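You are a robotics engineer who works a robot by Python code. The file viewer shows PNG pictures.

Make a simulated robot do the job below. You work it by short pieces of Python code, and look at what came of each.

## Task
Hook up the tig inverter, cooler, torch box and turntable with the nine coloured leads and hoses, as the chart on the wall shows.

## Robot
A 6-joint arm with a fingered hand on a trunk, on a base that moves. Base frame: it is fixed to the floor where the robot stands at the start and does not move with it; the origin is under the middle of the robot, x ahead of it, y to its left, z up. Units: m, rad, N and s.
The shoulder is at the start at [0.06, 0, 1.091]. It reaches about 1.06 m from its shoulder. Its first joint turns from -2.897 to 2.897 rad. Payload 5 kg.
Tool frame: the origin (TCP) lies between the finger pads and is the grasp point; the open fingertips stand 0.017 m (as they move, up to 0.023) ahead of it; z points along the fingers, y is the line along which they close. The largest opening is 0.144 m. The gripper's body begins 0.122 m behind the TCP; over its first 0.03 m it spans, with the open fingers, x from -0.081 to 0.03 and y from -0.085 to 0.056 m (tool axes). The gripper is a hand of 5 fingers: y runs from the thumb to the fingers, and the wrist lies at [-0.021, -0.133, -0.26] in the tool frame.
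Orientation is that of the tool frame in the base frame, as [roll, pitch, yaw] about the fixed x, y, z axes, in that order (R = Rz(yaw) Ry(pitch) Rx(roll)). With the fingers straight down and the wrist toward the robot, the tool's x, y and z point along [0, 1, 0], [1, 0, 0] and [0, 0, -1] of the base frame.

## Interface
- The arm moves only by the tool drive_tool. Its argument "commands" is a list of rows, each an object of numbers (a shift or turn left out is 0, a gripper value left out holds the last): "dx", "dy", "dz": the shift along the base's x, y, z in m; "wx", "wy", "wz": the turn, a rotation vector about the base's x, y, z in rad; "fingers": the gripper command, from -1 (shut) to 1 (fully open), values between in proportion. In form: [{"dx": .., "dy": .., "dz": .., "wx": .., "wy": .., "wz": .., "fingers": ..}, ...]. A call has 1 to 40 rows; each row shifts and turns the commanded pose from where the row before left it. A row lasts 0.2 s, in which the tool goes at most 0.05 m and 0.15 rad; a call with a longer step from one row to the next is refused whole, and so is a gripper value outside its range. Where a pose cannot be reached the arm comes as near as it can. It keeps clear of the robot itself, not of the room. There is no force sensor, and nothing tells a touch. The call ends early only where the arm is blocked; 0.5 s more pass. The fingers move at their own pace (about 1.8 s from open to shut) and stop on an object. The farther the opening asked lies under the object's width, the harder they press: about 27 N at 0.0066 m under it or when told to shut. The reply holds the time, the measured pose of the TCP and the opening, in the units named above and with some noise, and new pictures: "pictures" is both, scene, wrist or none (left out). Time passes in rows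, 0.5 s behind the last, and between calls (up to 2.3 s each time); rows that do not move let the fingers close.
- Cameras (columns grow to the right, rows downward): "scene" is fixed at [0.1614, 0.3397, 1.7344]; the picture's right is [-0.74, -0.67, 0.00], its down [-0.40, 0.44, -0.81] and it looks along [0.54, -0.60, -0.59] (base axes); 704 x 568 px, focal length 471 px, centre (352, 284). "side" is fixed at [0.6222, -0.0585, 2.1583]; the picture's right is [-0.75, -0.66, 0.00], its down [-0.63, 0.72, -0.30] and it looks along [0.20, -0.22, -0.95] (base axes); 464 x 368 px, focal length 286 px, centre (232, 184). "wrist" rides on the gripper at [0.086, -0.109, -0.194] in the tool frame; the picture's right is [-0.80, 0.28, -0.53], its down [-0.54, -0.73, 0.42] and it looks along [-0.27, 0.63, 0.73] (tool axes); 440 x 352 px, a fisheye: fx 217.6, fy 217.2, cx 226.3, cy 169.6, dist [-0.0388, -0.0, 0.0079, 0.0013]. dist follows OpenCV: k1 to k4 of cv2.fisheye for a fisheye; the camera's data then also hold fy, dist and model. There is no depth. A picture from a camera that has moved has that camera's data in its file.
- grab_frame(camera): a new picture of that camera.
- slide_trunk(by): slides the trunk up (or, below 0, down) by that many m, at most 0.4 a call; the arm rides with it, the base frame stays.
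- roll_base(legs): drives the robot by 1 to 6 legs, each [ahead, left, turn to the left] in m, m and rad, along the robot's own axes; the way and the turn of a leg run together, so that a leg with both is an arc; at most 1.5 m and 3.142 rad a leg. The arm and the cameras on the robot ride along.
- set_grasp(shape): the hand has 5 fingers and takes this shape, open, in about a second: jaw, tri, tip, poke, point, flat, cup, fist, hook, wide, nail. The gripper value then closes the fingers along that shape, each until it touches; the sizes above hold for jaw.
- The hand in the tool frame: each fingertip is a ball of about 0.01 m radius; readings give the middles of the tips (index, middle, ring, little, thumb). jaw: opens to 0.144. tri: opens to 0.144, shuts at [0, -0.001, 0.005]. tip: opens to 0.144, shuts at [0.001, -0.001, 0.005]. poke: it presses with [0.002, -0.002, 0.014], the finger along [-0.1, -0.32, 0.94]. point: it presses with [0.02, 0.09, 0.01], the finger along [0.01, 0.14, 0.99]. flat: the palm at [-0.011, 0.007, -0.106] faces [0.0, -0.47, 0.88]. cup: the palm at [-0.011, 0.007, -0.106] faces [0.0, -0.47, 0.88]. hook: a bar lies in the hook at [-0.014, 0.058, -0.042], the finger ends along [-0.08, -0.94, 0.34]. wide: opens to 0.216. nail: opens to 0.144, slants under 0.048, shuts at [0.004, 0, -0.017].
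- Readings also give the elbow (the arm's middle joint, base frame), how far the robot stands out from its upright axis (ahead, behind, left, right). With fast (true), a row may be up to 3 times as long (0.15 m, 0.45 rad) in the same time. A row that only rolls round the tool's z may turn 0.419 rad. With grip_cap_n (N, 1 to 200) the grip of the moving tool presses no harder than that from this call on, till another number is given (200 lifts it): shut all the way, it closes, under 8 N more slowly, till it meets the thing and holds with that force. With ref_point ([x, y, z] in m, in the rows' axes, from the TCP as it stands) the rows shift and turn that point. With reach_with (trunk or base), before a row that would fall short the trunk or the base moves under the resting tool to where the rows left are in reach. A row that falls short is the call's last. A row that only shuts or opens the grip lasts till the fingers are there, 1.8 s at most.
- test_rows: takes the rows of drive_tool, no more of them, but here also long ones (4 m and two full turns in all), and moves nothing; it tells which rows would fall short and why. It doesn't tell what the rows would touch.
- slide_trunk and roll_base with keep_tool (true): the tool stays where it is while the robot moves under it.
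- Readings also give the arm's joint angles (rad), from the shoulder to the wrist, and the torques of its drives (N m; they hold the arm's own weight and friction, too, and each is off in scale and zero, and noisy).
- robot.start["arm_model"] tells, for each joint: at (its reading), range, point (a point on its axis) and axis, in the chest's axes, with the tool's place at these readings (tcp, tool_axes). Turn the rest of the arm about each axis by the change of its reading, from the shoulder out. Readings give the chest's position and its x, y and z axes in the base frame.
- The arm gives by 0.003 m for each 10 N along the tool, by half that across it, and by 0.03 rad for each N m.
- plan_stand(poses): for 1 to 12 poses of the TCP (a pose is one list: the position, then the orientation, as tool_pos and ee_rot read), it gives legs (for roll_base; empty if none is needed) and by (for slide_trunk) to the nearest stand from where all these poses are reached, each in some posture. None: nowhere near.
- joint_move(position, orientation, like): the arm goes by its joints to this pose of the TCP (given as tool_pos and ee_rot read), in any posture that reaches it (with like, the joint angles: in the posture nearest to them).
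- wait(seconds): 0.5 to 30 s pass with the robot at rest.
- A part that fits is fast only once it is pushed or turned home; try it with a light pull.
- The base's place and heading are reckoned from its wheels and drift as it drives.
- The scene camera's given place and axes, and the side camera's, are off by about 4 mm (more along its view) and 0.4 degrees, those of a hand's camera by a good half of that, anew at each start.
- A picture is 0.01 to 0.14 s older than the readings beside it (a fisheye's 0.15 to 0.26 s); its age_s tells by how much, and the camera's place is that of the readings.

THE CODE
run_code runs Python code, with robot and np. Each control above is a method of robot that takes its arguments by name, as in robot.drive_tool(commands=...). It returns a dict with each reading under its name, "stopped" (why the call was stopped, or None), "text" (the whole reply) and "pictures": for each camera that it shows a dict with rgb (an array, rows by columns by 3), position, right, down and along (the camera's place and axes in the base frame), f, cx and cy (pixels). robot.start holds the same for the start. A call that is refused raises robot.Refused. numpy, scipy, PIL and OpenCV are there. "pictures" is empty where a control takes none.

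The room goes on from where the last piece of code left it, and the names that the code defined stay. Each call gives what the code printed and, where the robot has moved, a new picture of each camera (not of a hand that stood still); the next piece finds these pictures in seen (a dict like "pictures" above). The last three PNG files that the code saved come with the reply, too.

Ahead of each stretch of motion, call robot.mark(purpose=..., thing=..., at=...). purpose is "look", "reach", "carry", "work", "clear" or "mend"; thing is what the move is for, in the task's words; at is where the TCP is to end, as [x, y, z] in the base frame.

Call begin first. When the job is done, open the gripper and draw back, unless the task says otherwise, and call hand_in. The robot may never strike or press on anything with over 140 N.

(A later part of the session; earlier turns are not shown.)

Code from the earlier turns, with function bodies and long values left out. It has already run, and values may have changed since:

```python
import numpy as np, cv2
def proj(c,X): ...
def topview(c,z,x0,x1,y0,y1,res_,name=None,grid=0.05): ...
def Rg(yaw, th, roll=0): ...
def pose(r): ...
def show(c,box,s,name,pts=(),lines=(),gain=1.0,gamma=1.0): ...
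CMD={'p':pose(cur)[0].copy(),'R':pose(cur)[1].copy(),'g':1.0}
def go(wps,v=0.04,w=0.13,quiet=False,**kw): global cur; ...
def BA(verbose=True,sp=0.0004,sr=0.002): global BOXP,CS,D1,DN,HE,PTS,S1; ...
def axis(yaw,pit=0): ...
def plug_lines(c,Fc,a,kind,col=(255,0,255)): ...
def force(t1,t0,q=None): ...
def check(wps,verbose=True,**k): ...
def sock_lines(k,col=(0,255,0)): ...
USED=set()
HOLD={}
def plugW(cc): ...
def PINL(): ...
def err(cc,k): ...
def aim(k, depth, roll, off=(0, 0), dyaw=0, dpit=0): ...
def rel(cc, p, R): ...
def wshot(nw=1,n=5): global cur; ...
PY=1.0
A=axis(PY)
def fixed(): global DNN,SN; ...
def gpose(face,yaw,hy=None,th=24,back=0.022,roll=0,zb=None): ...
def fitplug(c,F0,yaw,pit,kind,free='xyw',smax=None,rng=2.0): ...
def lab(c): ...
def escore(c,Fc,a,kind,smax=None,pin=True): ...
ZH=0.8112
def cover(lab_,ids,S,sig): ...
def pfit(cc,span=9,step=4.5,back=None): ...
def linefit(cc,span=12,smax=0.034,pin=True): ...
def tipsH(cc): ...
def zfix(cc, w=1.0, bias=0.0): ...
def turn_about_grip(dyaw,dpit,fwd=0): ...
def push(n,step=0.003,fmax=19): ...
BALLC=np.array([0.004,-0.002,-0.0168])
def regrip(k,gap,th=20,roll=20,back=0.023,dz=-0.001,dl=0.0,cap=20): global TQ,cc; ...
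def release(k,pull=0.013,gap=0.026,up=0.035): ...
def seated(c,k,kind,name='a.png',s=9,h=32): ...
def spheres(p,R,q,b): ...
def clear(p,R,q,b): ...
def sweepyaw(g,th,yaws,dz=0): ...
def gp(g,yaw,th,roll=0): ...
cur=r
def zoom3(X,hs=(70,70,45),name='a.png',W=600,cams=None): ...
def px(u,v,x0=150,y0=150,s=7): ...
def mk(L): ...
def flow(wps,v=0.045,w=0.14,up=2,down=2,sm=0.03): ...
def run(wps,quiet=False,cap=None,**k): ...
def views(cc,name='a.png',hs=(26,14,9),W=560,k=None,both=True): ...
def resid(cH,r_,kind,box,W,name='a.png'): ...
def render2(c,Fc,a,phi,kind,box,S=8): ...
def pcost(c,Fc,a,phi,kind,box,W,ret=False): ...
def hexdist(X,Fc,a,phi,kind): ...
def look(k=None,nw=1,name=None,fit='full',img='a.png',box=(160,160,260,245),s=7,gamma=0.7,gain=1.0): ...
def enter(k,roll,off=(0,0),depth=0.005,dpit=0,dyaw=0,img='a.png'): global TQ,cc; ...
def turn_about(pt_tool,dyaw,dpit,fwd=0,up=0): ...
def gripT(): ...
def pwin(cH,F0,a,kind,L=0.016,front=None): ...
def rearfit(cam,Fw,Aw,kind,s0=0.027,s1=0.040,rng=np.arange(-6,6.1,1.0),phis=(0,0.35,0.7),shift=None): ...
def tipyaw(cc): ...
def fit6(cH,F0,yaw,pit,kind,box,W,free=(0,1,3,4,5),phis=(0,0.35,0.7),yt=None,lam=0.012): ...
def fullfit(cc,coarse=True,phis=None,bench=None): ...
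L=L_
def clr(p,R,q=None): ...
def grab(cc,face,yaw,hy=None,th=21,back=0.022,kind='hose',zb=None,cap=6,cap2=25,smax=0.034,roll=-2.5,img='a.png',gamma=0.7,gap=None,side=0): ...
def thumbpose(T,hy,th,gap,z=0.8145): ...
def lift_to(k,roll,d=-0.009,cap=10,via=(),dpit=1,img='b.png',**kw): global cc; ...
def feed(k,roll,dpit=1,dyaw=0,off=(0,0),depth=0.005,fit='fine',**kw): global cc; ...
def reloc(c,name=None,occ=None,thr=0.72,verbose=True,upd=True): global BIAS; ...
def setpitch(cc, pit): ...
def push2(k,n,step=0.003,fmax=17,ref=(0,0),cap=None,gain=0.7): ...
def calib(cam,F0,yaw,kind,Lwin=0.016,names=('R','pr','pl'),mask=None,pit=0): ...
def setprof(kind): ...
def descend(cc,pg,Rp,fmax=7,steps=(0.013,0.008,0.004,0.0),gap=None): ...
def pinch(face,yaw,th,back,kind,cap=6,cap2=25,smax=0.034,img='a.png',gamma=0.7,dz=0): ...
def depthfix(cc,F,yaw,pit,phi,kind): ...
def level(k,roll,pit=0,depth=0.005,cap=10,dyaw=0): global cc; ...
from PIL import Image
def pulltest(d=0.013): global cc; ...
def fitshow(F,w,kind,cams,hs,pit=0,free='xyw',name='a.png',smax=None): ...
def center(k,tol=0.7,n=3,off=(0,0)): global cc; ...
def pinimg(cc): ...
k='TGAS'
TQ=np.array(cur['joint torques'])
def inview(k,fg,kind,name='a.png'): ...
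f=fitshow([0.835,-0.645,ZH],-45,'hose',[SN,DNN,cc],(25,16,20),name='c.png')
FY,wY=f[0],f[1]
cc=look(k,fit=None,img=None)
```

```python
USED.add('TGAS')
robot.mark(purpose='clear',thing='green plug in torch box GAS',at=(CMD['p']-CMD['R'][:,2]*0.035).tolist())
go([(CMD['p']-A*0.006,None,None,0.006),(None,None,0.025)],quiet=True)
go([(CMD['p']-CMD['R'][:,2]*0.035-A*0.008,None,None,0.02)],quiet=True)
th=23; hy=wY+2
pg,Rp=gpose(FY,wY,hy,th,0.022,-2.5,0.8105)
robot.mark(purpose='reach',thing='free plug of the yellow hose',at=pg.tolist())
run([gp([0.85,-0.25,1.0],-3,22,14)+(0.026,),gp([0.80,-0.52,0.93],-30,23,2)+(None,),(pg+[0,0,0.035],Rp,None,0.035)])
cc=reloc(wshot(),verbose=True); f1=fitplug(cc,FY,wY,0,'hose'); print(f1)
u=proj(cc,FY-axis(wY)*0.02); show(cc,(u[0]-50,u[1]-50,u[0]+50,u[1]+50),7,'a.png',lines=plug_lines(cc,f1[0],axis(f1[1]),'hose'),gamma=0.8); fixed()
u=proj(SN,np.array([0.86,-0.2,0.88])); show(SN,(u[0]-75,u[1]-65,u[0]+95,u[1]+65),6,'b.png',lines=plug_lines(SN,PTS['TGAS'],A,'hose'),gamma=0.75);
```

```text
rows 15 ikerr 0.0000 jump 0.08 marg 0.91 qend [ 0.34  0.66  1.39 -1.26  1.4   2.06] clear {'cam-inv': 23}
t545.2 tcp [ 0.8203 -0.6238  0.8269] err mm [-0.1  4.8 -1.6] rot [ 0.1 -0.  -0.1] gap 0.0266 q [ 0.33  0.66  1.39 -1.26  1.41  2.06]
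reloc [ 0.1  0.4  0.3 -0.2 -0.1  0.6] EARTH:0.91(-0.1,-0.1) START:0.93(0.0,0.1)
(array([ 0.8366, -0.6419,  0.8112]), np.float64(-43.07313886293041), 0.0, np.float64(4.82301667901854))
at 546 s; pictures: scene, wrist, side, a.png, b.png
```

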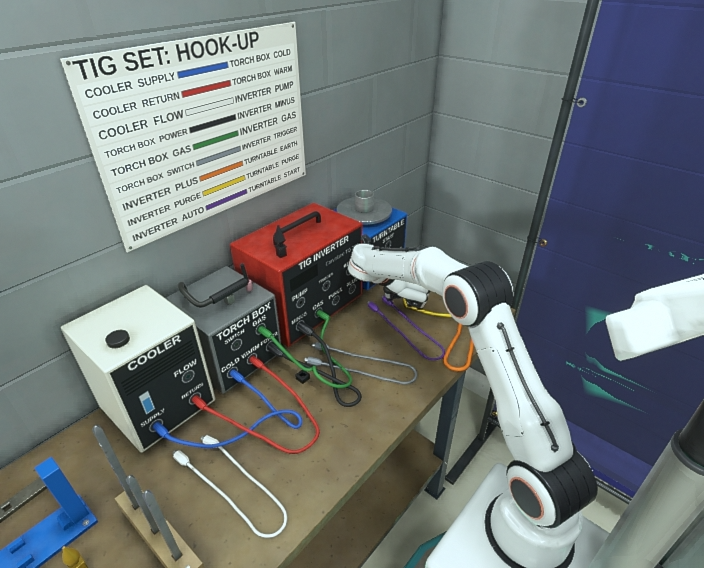

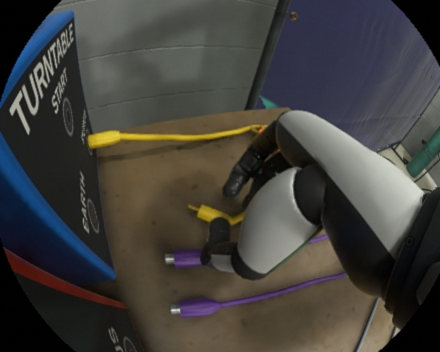

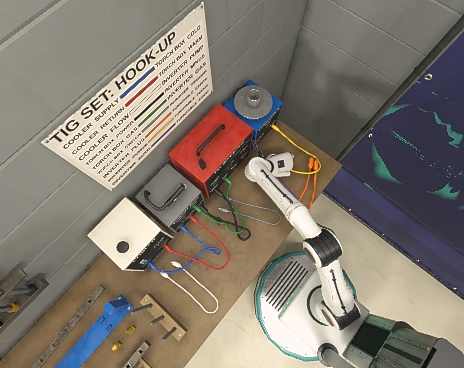

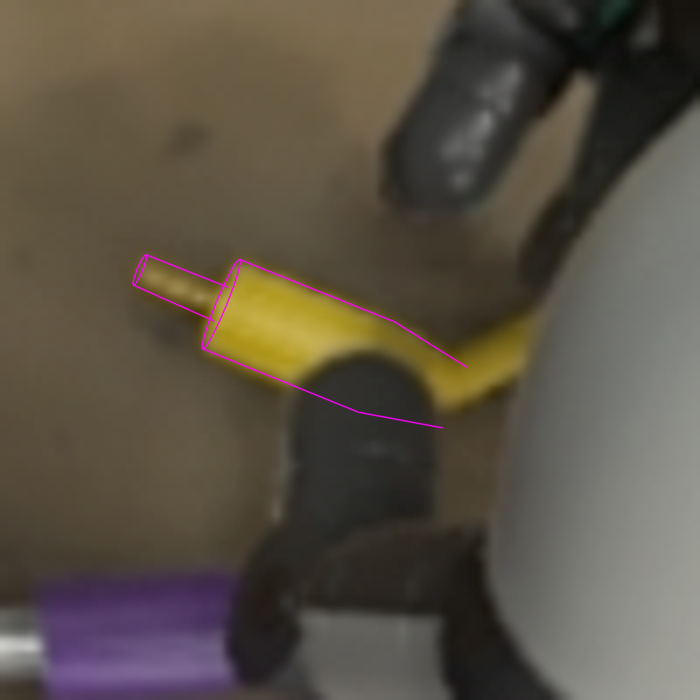

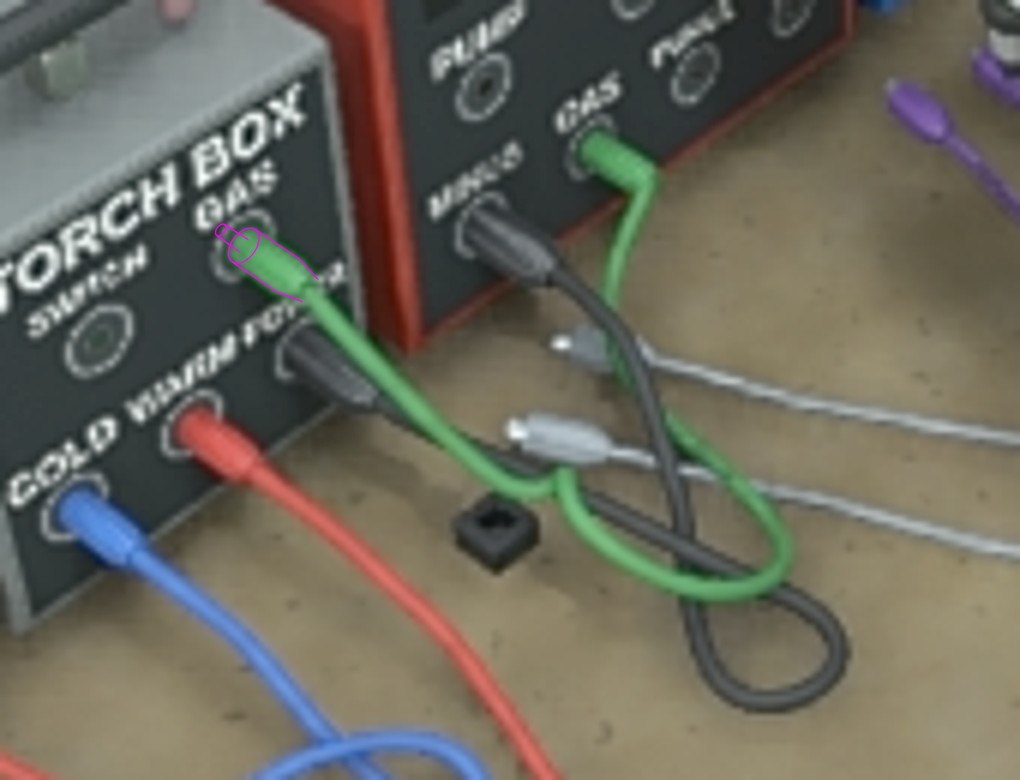

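```python
FY,wY=f1[0],-43; th=23
pg,Rp=gpose(FY,wY,-44.5,th,0.0225,-2.5,0.8103); pg=pg-0.002*axis(wY+90)
descend(cc,pg,Rp,steps=(0.012,0.004,0.0),gap=0.025)
cc=pinch(FY,wY,th,0.022,'hose',cap2=22,gamma=0.9); print(pinimg(cc)); HB=dict(HOLD)
```

```text
[ 1.  -2.  -1.1] [0.8239 0.8228]
[-0.5 -0.6  4.7] [0.8208 0.8205]
[-1.8 -0.9  5.8] [0.8158 0.815 ]
gap 0.0082 0.0071 tips z [0.8147 0.8143]
bench: dz bias 1.8 dyaw -0.7
bench: dz bias 1.6 dyaw -0.9
fit 2.89 F [18.1  3.3 13.9] yaw 3.1 (tips 4.0) pit 0.0 phi 50 contact [7.1 7.2] back 21.0 sink 3.3
(array([191.0504, 201.052 ]), array([204.7701, 205.4757]))
at 551 s; pictures: scene, wrist, side, a.png
```

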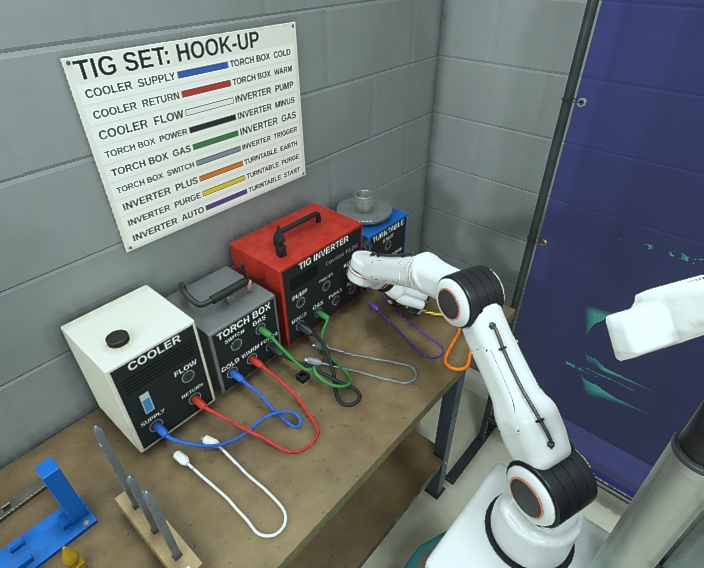

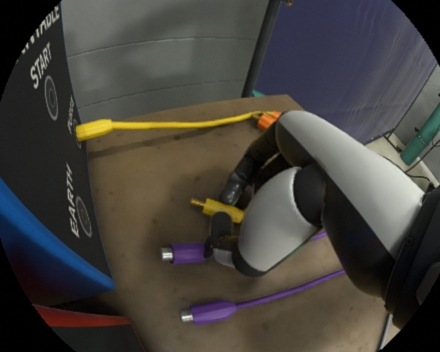

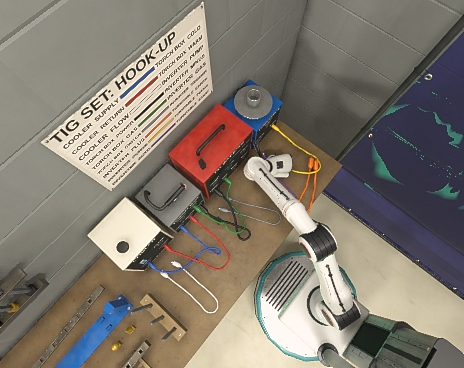

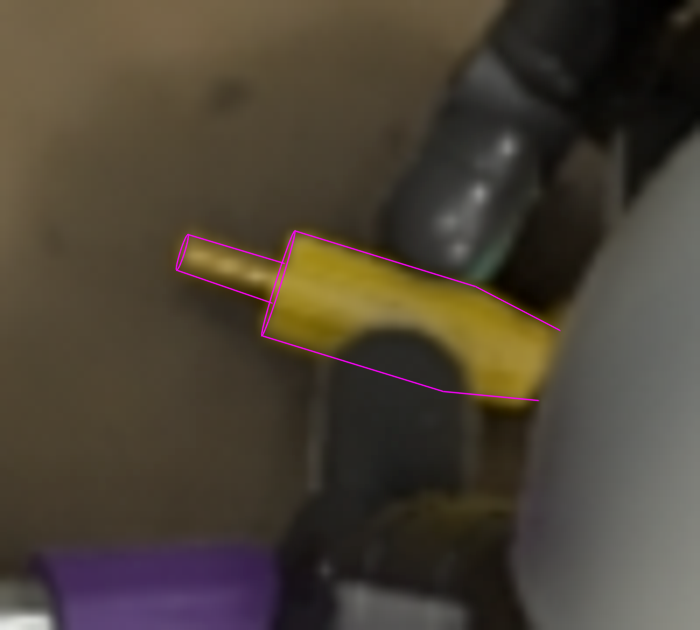

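```python
FY=plugW(cc)[0]; FY[2]=ZH; th=21.5
go([(None,None,0.018)],quiet=True); cc=reloc(wshot(0),verbose=False)
pg,Rp=gpose(FY,-42,-45,th,0.0225,-3.5,0.8098); pg=pg-0.002*axis(wY+90)
descend(cc,pg,Rp,steps=(0.0,),fmax=9)
cc=pinch(FY,wY,th,0.022,'hose',cap2=22,gamma=0.9); print(pinimg(cc)); HB=dict(HOLD)
```

```text
[-2.   0.7  7.5] [0.8143 0.8134]
gap 0.0114 0.0098 tips z [0.8129 0.814 ]
bench: dz bias 1.3 dyaw -3.0
bench: dz bias 1.3 dyaw -3.0
fit 2.00 F [17.7  1.8 15.3] yaw 1.4 (tips 4.4) pit -0.3 phi 48 contact [6.6 6.5] back 19.7 sink 2.3
(array([192.5473, 198.7853]), array([206.1719, 203.7092]))
at 555 s; pictures: scene, wrist, side, a.png
```

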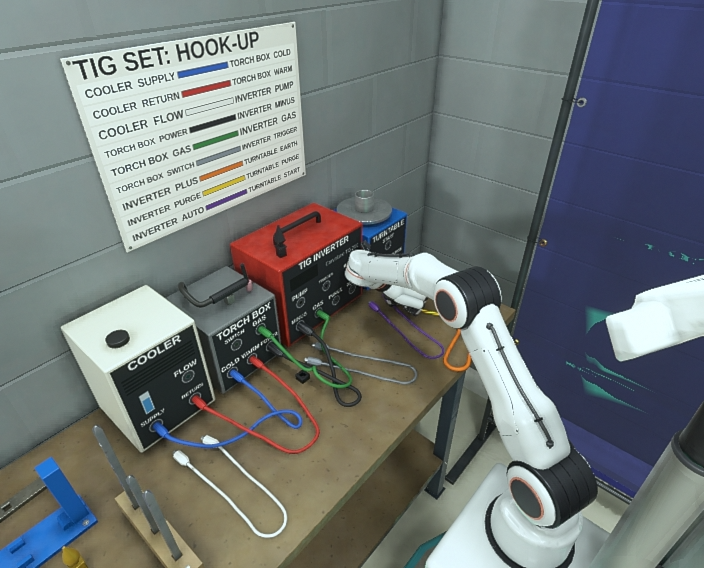

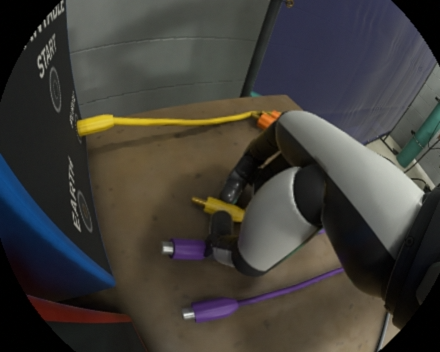

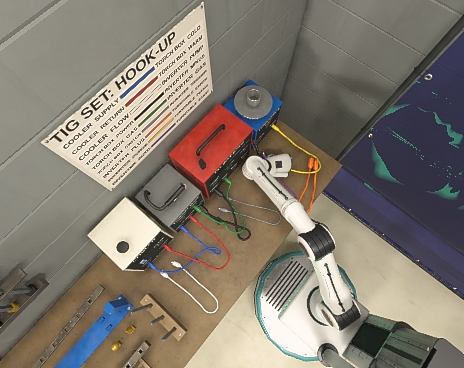

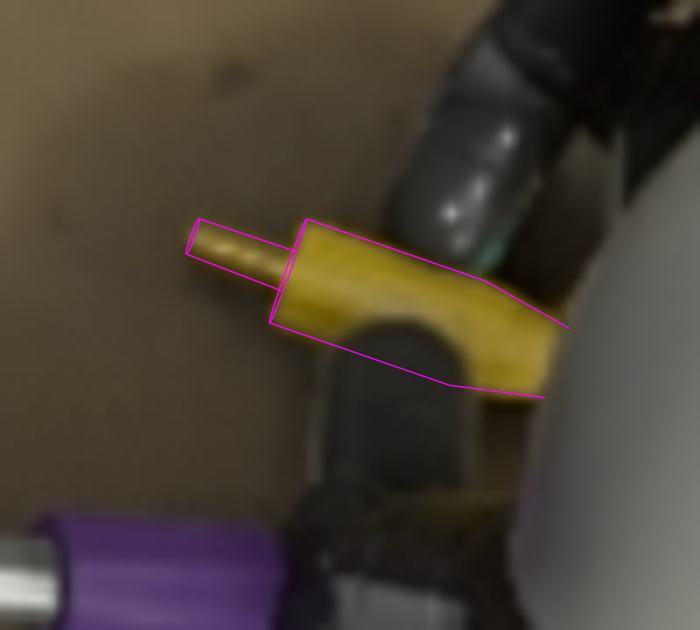

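```python
k='IPURGE'; roll=26; HOLD.update(zb=0.0013,dyaw=-3)
q0=np.array(cur['joint angles']); print([ (r_,)+clr(*aim(k,PINL()+0.005,r_))[2:] for r_ in (20,26,30)])
lift_to(k,roll,d=-0.014,cap=11,via=[gp([0.818,-0.612,0.86],-42,22,0)+(None,0.02),gp([0.83,-0.53,0.885],-20,23,10)+(None,0.03),gp([0.86,-0.46,0.87],-5,23,20)+(None,0.03)],dpit=0,zo=0.0,thing='free plug of the yellow hose',fit=None,gamma=0.9)
fullfit(cc); err(cc,k); print(pinimg(cc)); fixed(); views(cc,k=k)
```

```text
[(20, 'cam-inv', 4), (26, 'cam-inv', 7), (30, 'cam-inv', 7)]
SEAT POSE TIGHT
rings 2 corr [0.1 0.9 0.3] gap 0.0094 IPURGE tip depth -15.0 left -1.2 up -6.3 mm | yaw -0.3 pit -0.3 | face gap 30.0
fit 3.03 F [17.1  1.5 11.6] yaw 2.6 (tips 4.9) pit -4.6 phi 49 contact [8.7 8.6] back 19.9 sink 4.0
IPURGE tip depth -15.7 left 0.8 up -10.7 mm | yaw 2.6 pit -3.7 | face gap 30.6
(array([192.7821, 201.1821]), array([206.3508, 205.2787]))
at 560 s; pictures: scene, wrist, side, b.png, a.png
```

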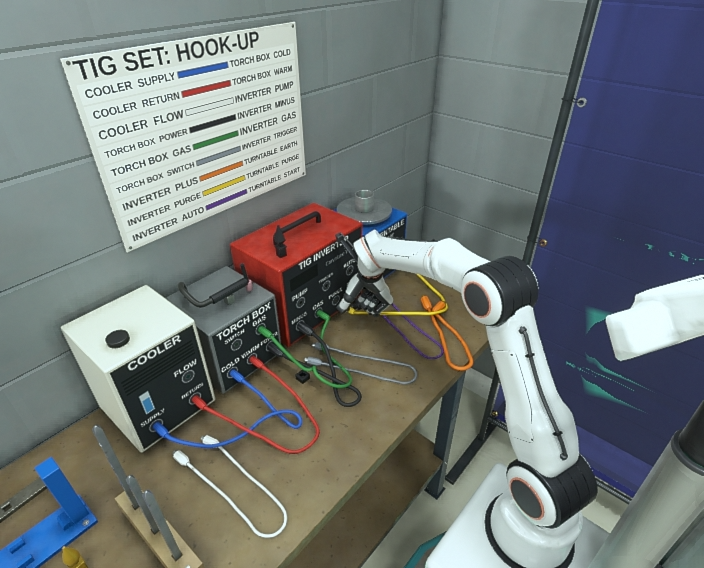

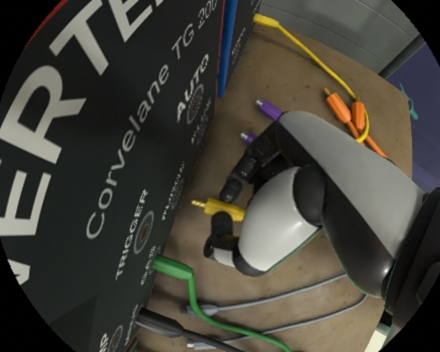

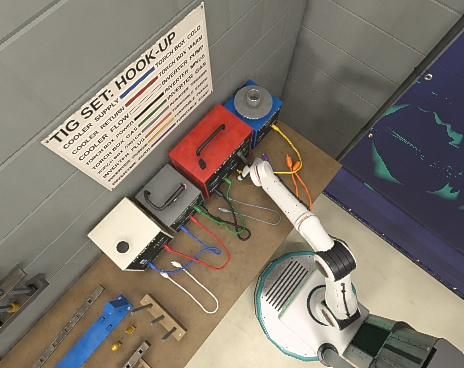

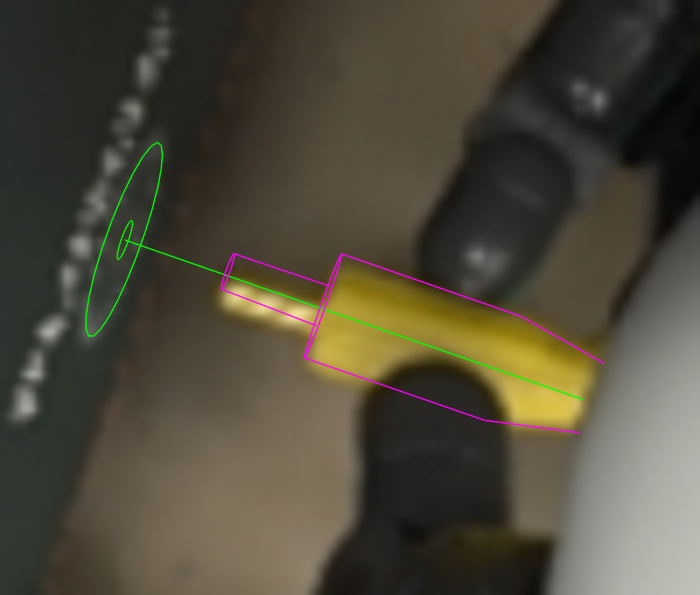

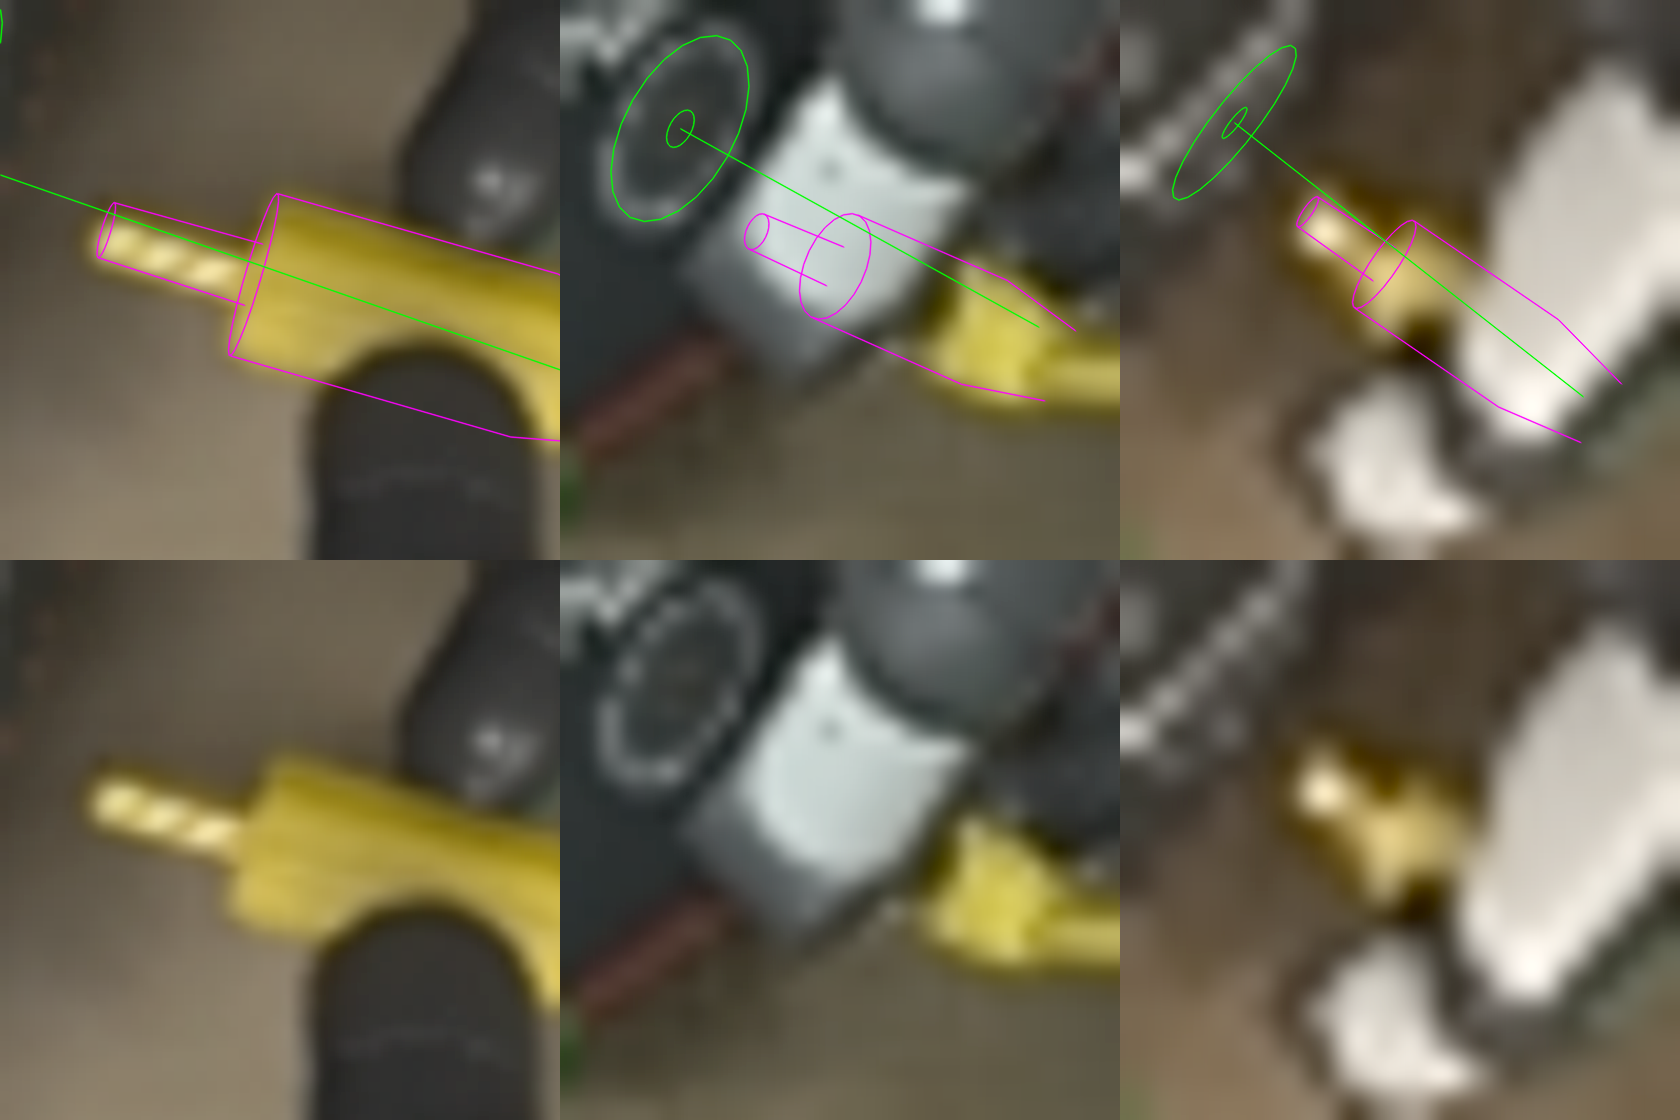

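```python
HOLD.update(dyaw=0,zb=0.0007); fullfit(cc,False,(HOLD['phi'],)); setpitch(cc,-0.5); err(cc,k)
path=[rel(cc,*aim(k,-0.012,roll))+(None,0.008),rel(cc,*aim(k,-0.005,roll))+(None,0.004)]
print(check(path), clr(*aim(k,PINL()+0.005,roll))[2:])
go(path,quiet=True)
cc=look(k,fit='fine',img='b.png',gamma=0.9); print(pinimg(cc)); setpitch(cc,-0.5); err(cc,k); fixed(); views(cc,k=k,both=False); print(np.round((pose(cur)[0]-CMD['p'])*1e3,1))
```

```text
fit 3.04 F [17.3  2.4 13.5] yaw 4.5 (tips 4.9) pit -1.6 phi 49 contact [8.7 8.6] back 19.8 sink 3.2
IPURGE tip depth -15.5 left 1.0 up -6.9 mm | yaw 3.1 pit 1.0 | face gap 30.5
rows 4 ikerr 0.0000 jump 0.04 marg 1.07 qend [ 0.31  0.51  1.44 -0.47  1.02  1.35] clear {'cam-inv': 16}
True ('cam-inv', 8)
rings 1 corr [0.6 1.6 0.4] gap 0.0094 fit 3.44 F [17.2  2.2 13.3] yaw 4.1 (tips 4.9) pit -2.4 phi 48 contact [8.7 8.7] back 19.8 sink 3.1
IPURGE tip depth -5.7 left -1.5 up -1.3 mm | yaw -0.1 pit -2.5 | face gap 20.7
(array([192.4505, 201.0358]), array([206.2339, 205.1251]))
IPURGE tip depth -5.7 left -1.5 up 0.0 mm | yaw 0.0 pit -0.3 | face gap 20.7
[ 0.7  2.5 -0.5]
at 562 s; pictures: scene, wrist, side, b.png, a.png
```

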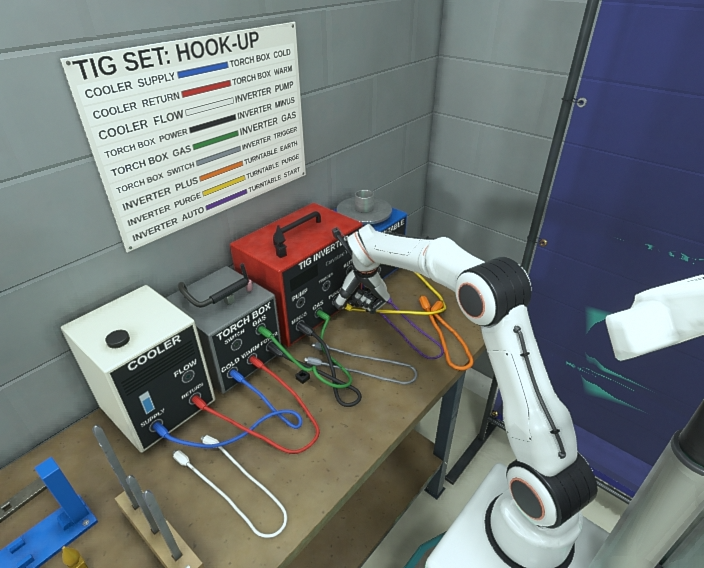

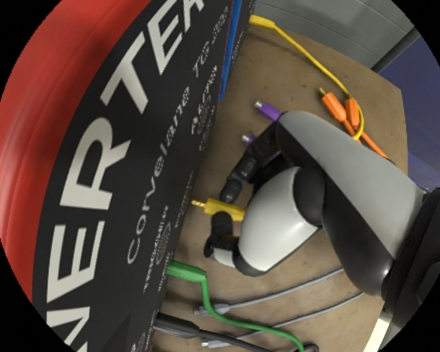

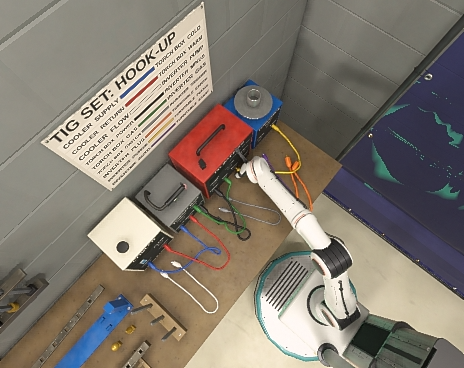

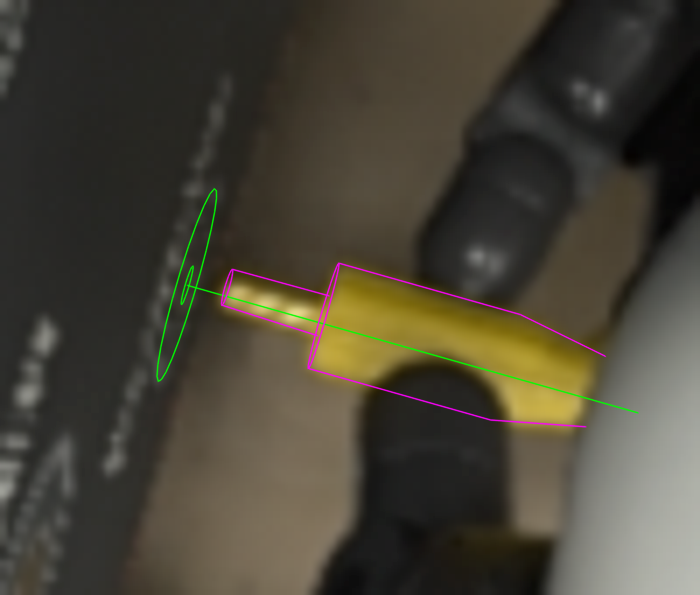

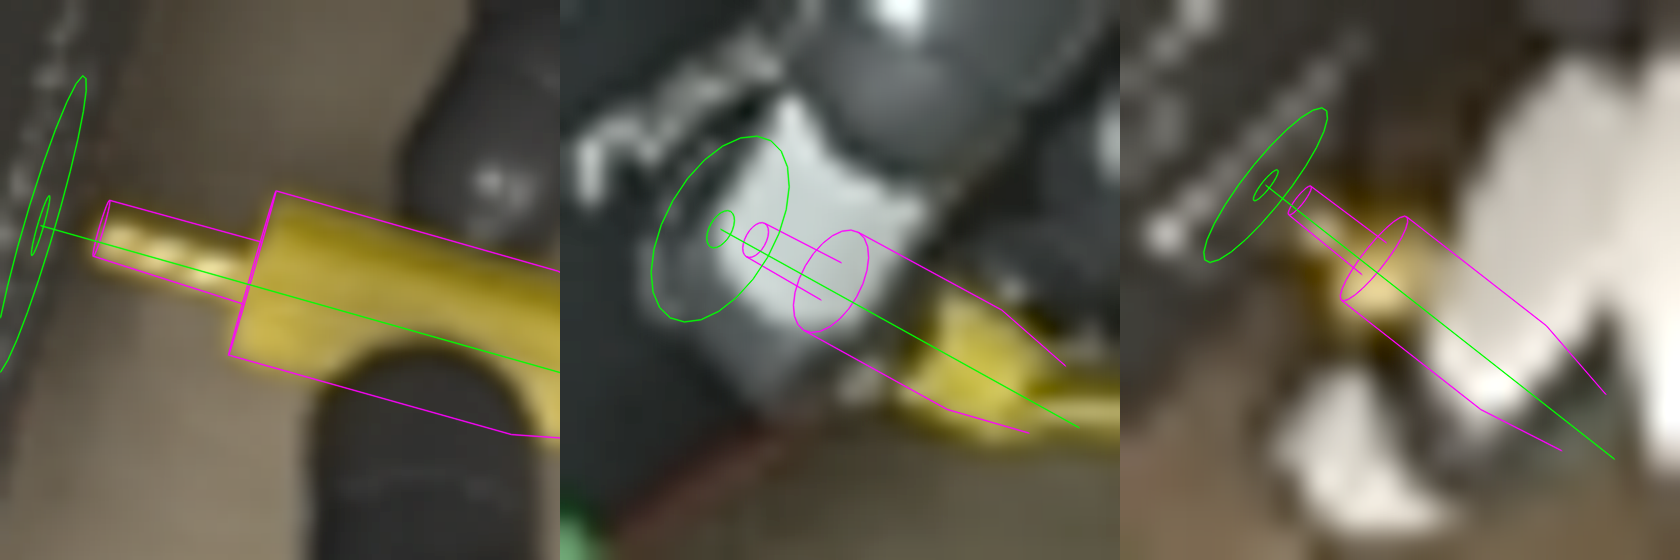

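```python
def stroke(dl,dz,d0,depth=0.0038):
    global cc,TQ
    robot.mark(purpose='work',thing='plug into '+k,at=(CMD['p']+A*(PINL()-d0)).tolist())
    TQ=np.array(cur['joint torques']); p0=CMD['p']+L*dl+[0,0,dz]
    go([(p0+A*0.0015,None,None,0.003),(p0+A*(depth-d0),None,None,0.0025)],quiet=True)
    cc=look(k,fit=None,img='a.png',gamma=0.8); print(force(cc['tq'],TQ))
stroke(0.0011,0.0006,-0.0057)
```

```text
rings 0 corr [0.1 0.7 0.2] gap 0.0094 IPURGE tip depth 3.3 left -0.5 up 1.5 mm | yaw 0.0 pit -0.2 | face gap 11.7
[-1.5 -0.1 -0.1]
at 564 s; pictures: scene, wrist, side, a.png
```

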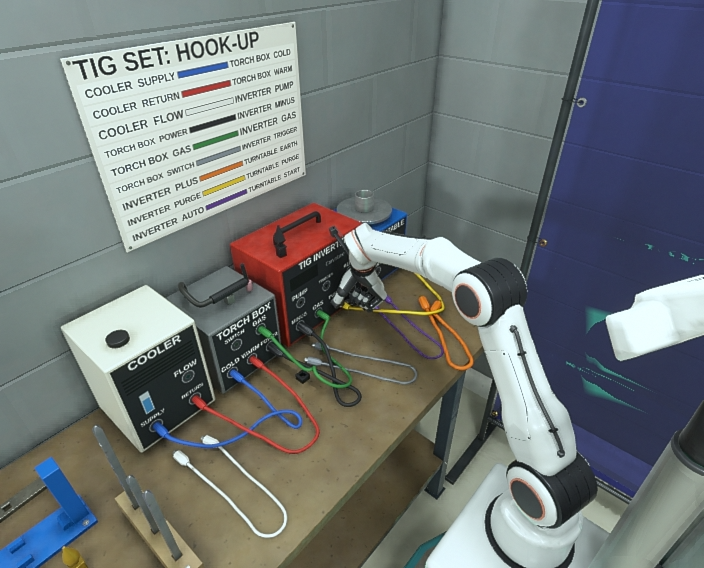

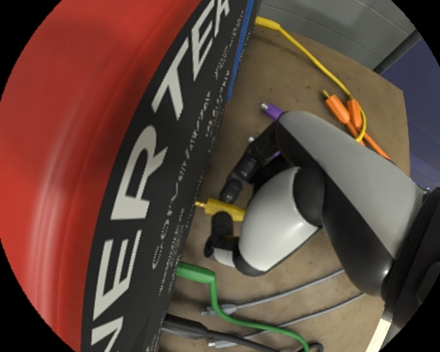

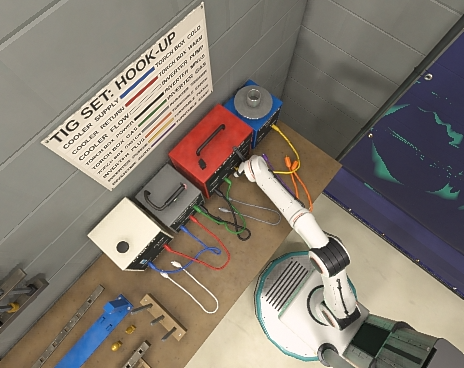

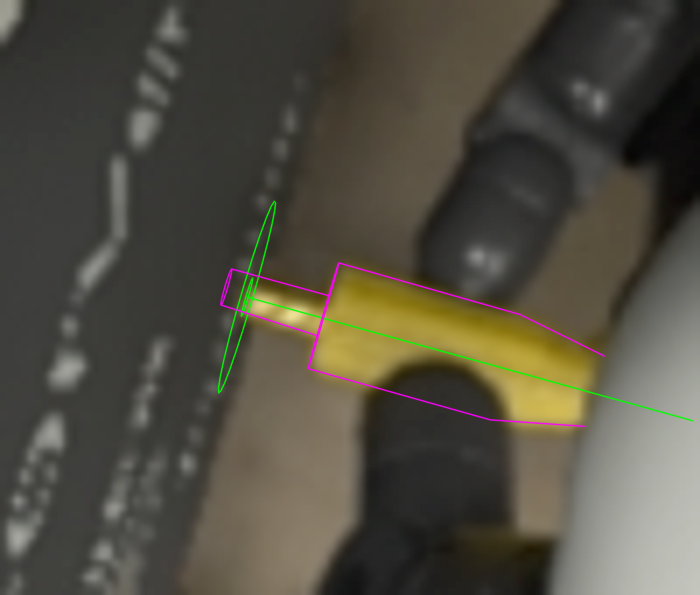

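```python
print(check([(CMD['p']+A*0.02,None,None)]))
push2(k,2,step=0.003,cap=16,fmax=10,ref=(-0.0003,0.0012))
push2(k,4,step=0.003,cap=27,fmax=17,ref=(-0.0003,0.0012))
cc=look(k,fit=None,img=None); print(force(cc['tq'],TQ)); inview(k,0.0,'hose')
```

```text
rows 1 ikerr 0.0000 jump 0.08 marg 1.25 qend [ 0.3   0.6   1.32 -0.48  1.08  1.34] clear {'cam-inv': 9, 'thumb-inv': 14, 'knuckle-inv': 23, 'stalk-inv': 27}
True
[-4.2 -1.  -0.5] off [0.  0.5] face gap 9.4 gap 0.0094
[-1.4  0.1 -0.2] off [-0.9  0.5] face gap 5.4 gap 0.0088
[-9.5 -2.2 -0.3] off [-1.  -0.4] face gap 4.2 gap 0.0083
[-6.9 -1.3  1.6] off [-0.  -1.1] face gap 2.4 gap 0.007
[-10.1  -2.1   1.7] off [-1.1  0.4] face gap -0.9 gap 0.0069
[-7.1 -4.6  4.2] off [-0.9  1.7] face gap -3.7 gap 0.0075
rings 0 corr [0.1 0.7 0.2] gap 0.0079 IPURGE tip depth 19.4 left -1.5 up 3.2 mm | yaw -0.2 pit -0.1 | face gap -4.4
[-6.2 -4.5  4.4]
[[-0.0142, -0.0159, -0.0023], [-0.0181, 0.01, 0.0121]] [-0.4  0.   2.9]
at 568 s; pictures: scene, wrist, side, a.png
```

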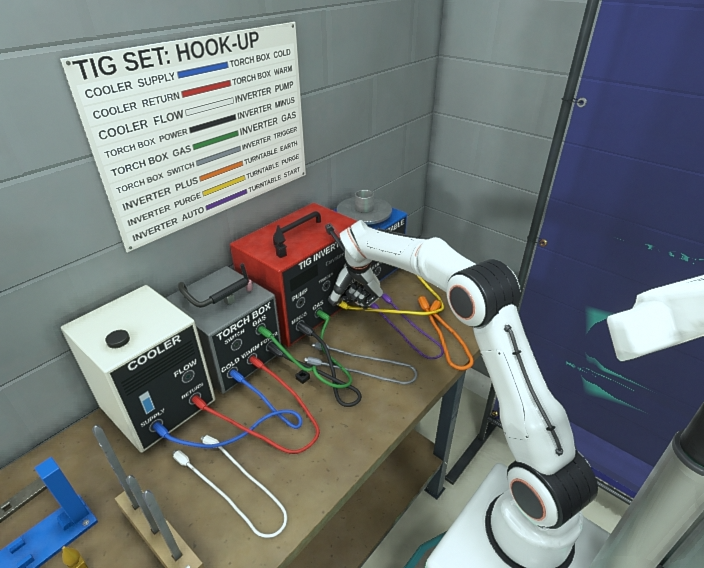

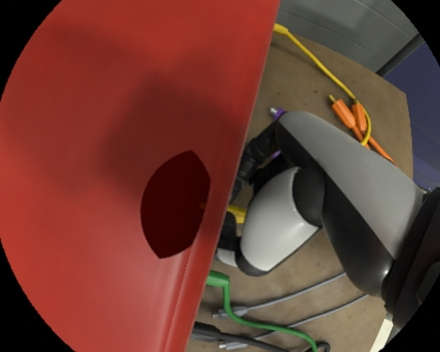

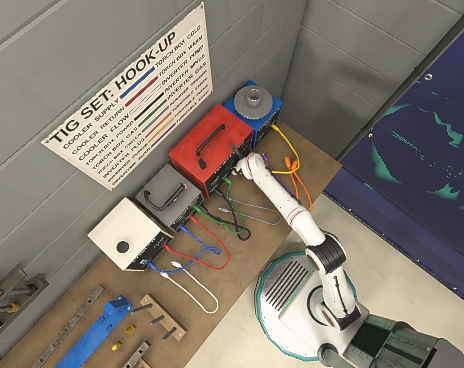

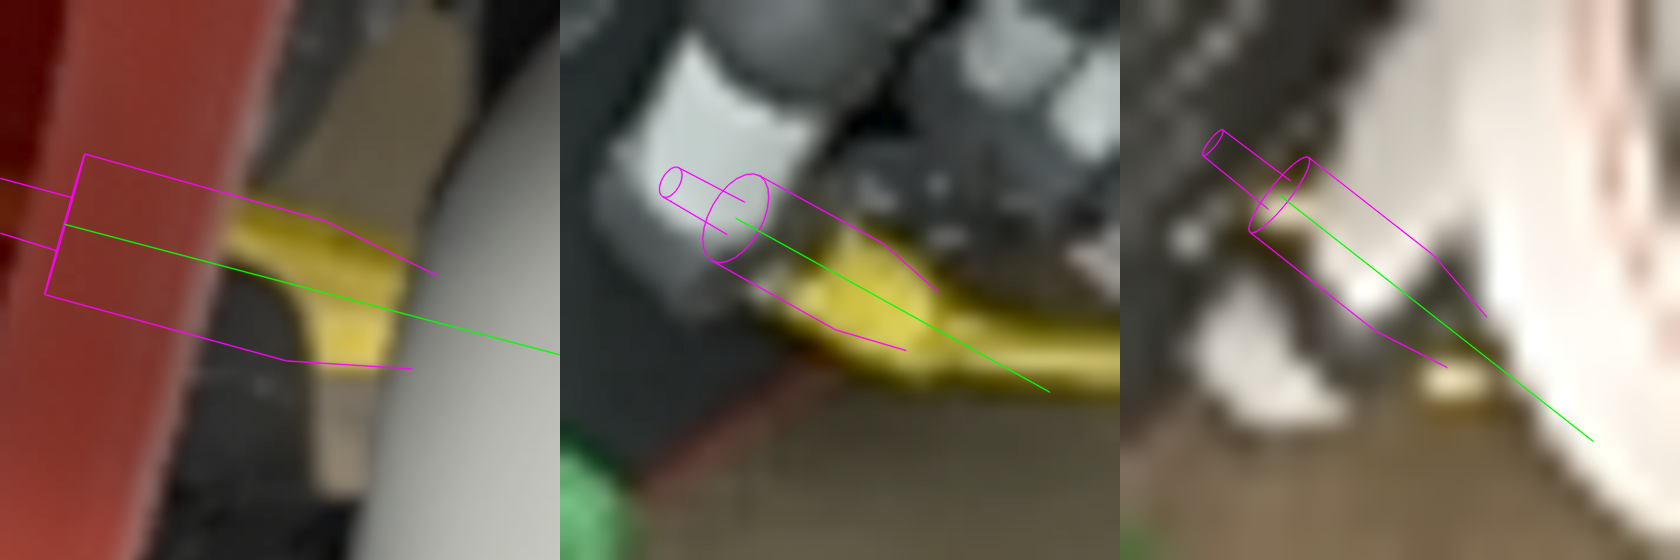

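```python
show(cc,(175,175,255,240),10,'a.png',lines=sock_lines(k),gamma=0.6,gain=1.8)
for fg in (0,0.0025,0.005):
    for pit in (0,5,10):
        print(fg,pit,round(escore(SN,PTS[k]-A*fg-[0,0,0.0],axis(PY,pit),'hose',None,False),2),end=' | ')
    print()
u=proj(SN,PTS[k]-A*0.03); ims=[show(SN,(u[0]-16,u[1]-16,u[0]+16,u[1]+16),18,None,lines=plug_lines(SN,PTS[k]-A*fg,axis(PY,pit),'hose'),gamma=0.8) for fg,pit in ((0,0),(0.005,0),(0.005,6))]
Image.fromarray(np.hstack(ims)).save('b.png')
```

```text
0 0 5.98 | 0 5 6.52 | 0 10 6.22 | 
0.0025 0 6.48 | 0.0025 5 7.01 | 0.0025 10 6.67 | 
0.005 0 6.91 | 0.005 5 7.43 | 0.005 10 7.0 |
at 568 s; pictures: a.png, b.png
```

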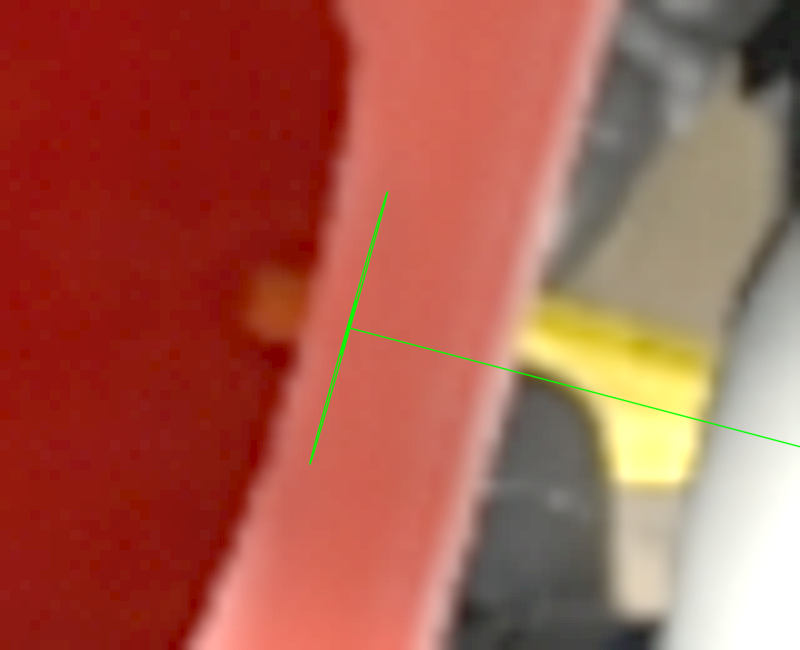

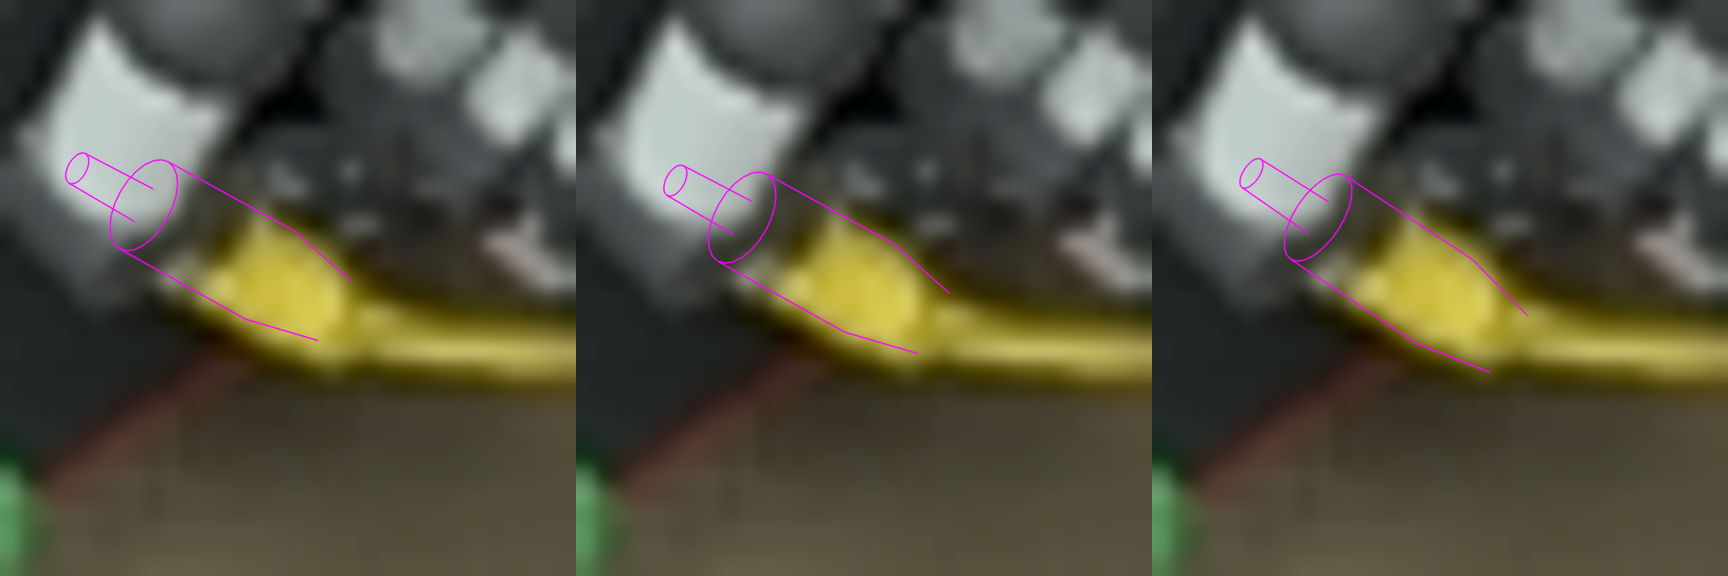

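```python
robot.mark(purpose='mend',thing='yellow plug in inverter PURGE, deeper grip',at=(CMD['p']-A*0.01-[0,0,0.005]).tolist())
go([(CMD['p']-A*0.002,None,0.018)],quiet=True)
cc=reloc(wshot(),verbose=False)
fg=0.0045; R_=Rg(PY-3,22.5,25); g=PTS[k]-A*(fg+0.0225)+[0,0,-0.0015]
path=[rel(cc,g-R_@BALLC,R_)+(None,0.006)]; print(check(path)); go(path,quiet=True)
cc=reloc(wshot(),verbose=False); print((cc['tp']+cc['tR']@BALLC-g).round(4)); inview(k,fg,'hose')
```

```text
rows 2 ikerr 0.0000 jump 0.08 marg 1.11 qend [ 0.31  0.52  1.46 -0.45  0.93  1.38] clear {'cam-inv': 7, 'thumb-inv': 26}
True
[0.0006 0.0005 0.001 ]
[[-0.0268, -0.0198, -0.0098], [-0.0277, 0.0167, 0.0082]] [ 1.6  3.1 -0.3]
at 571 s; pictures: scene, wrist, side, a.png
```

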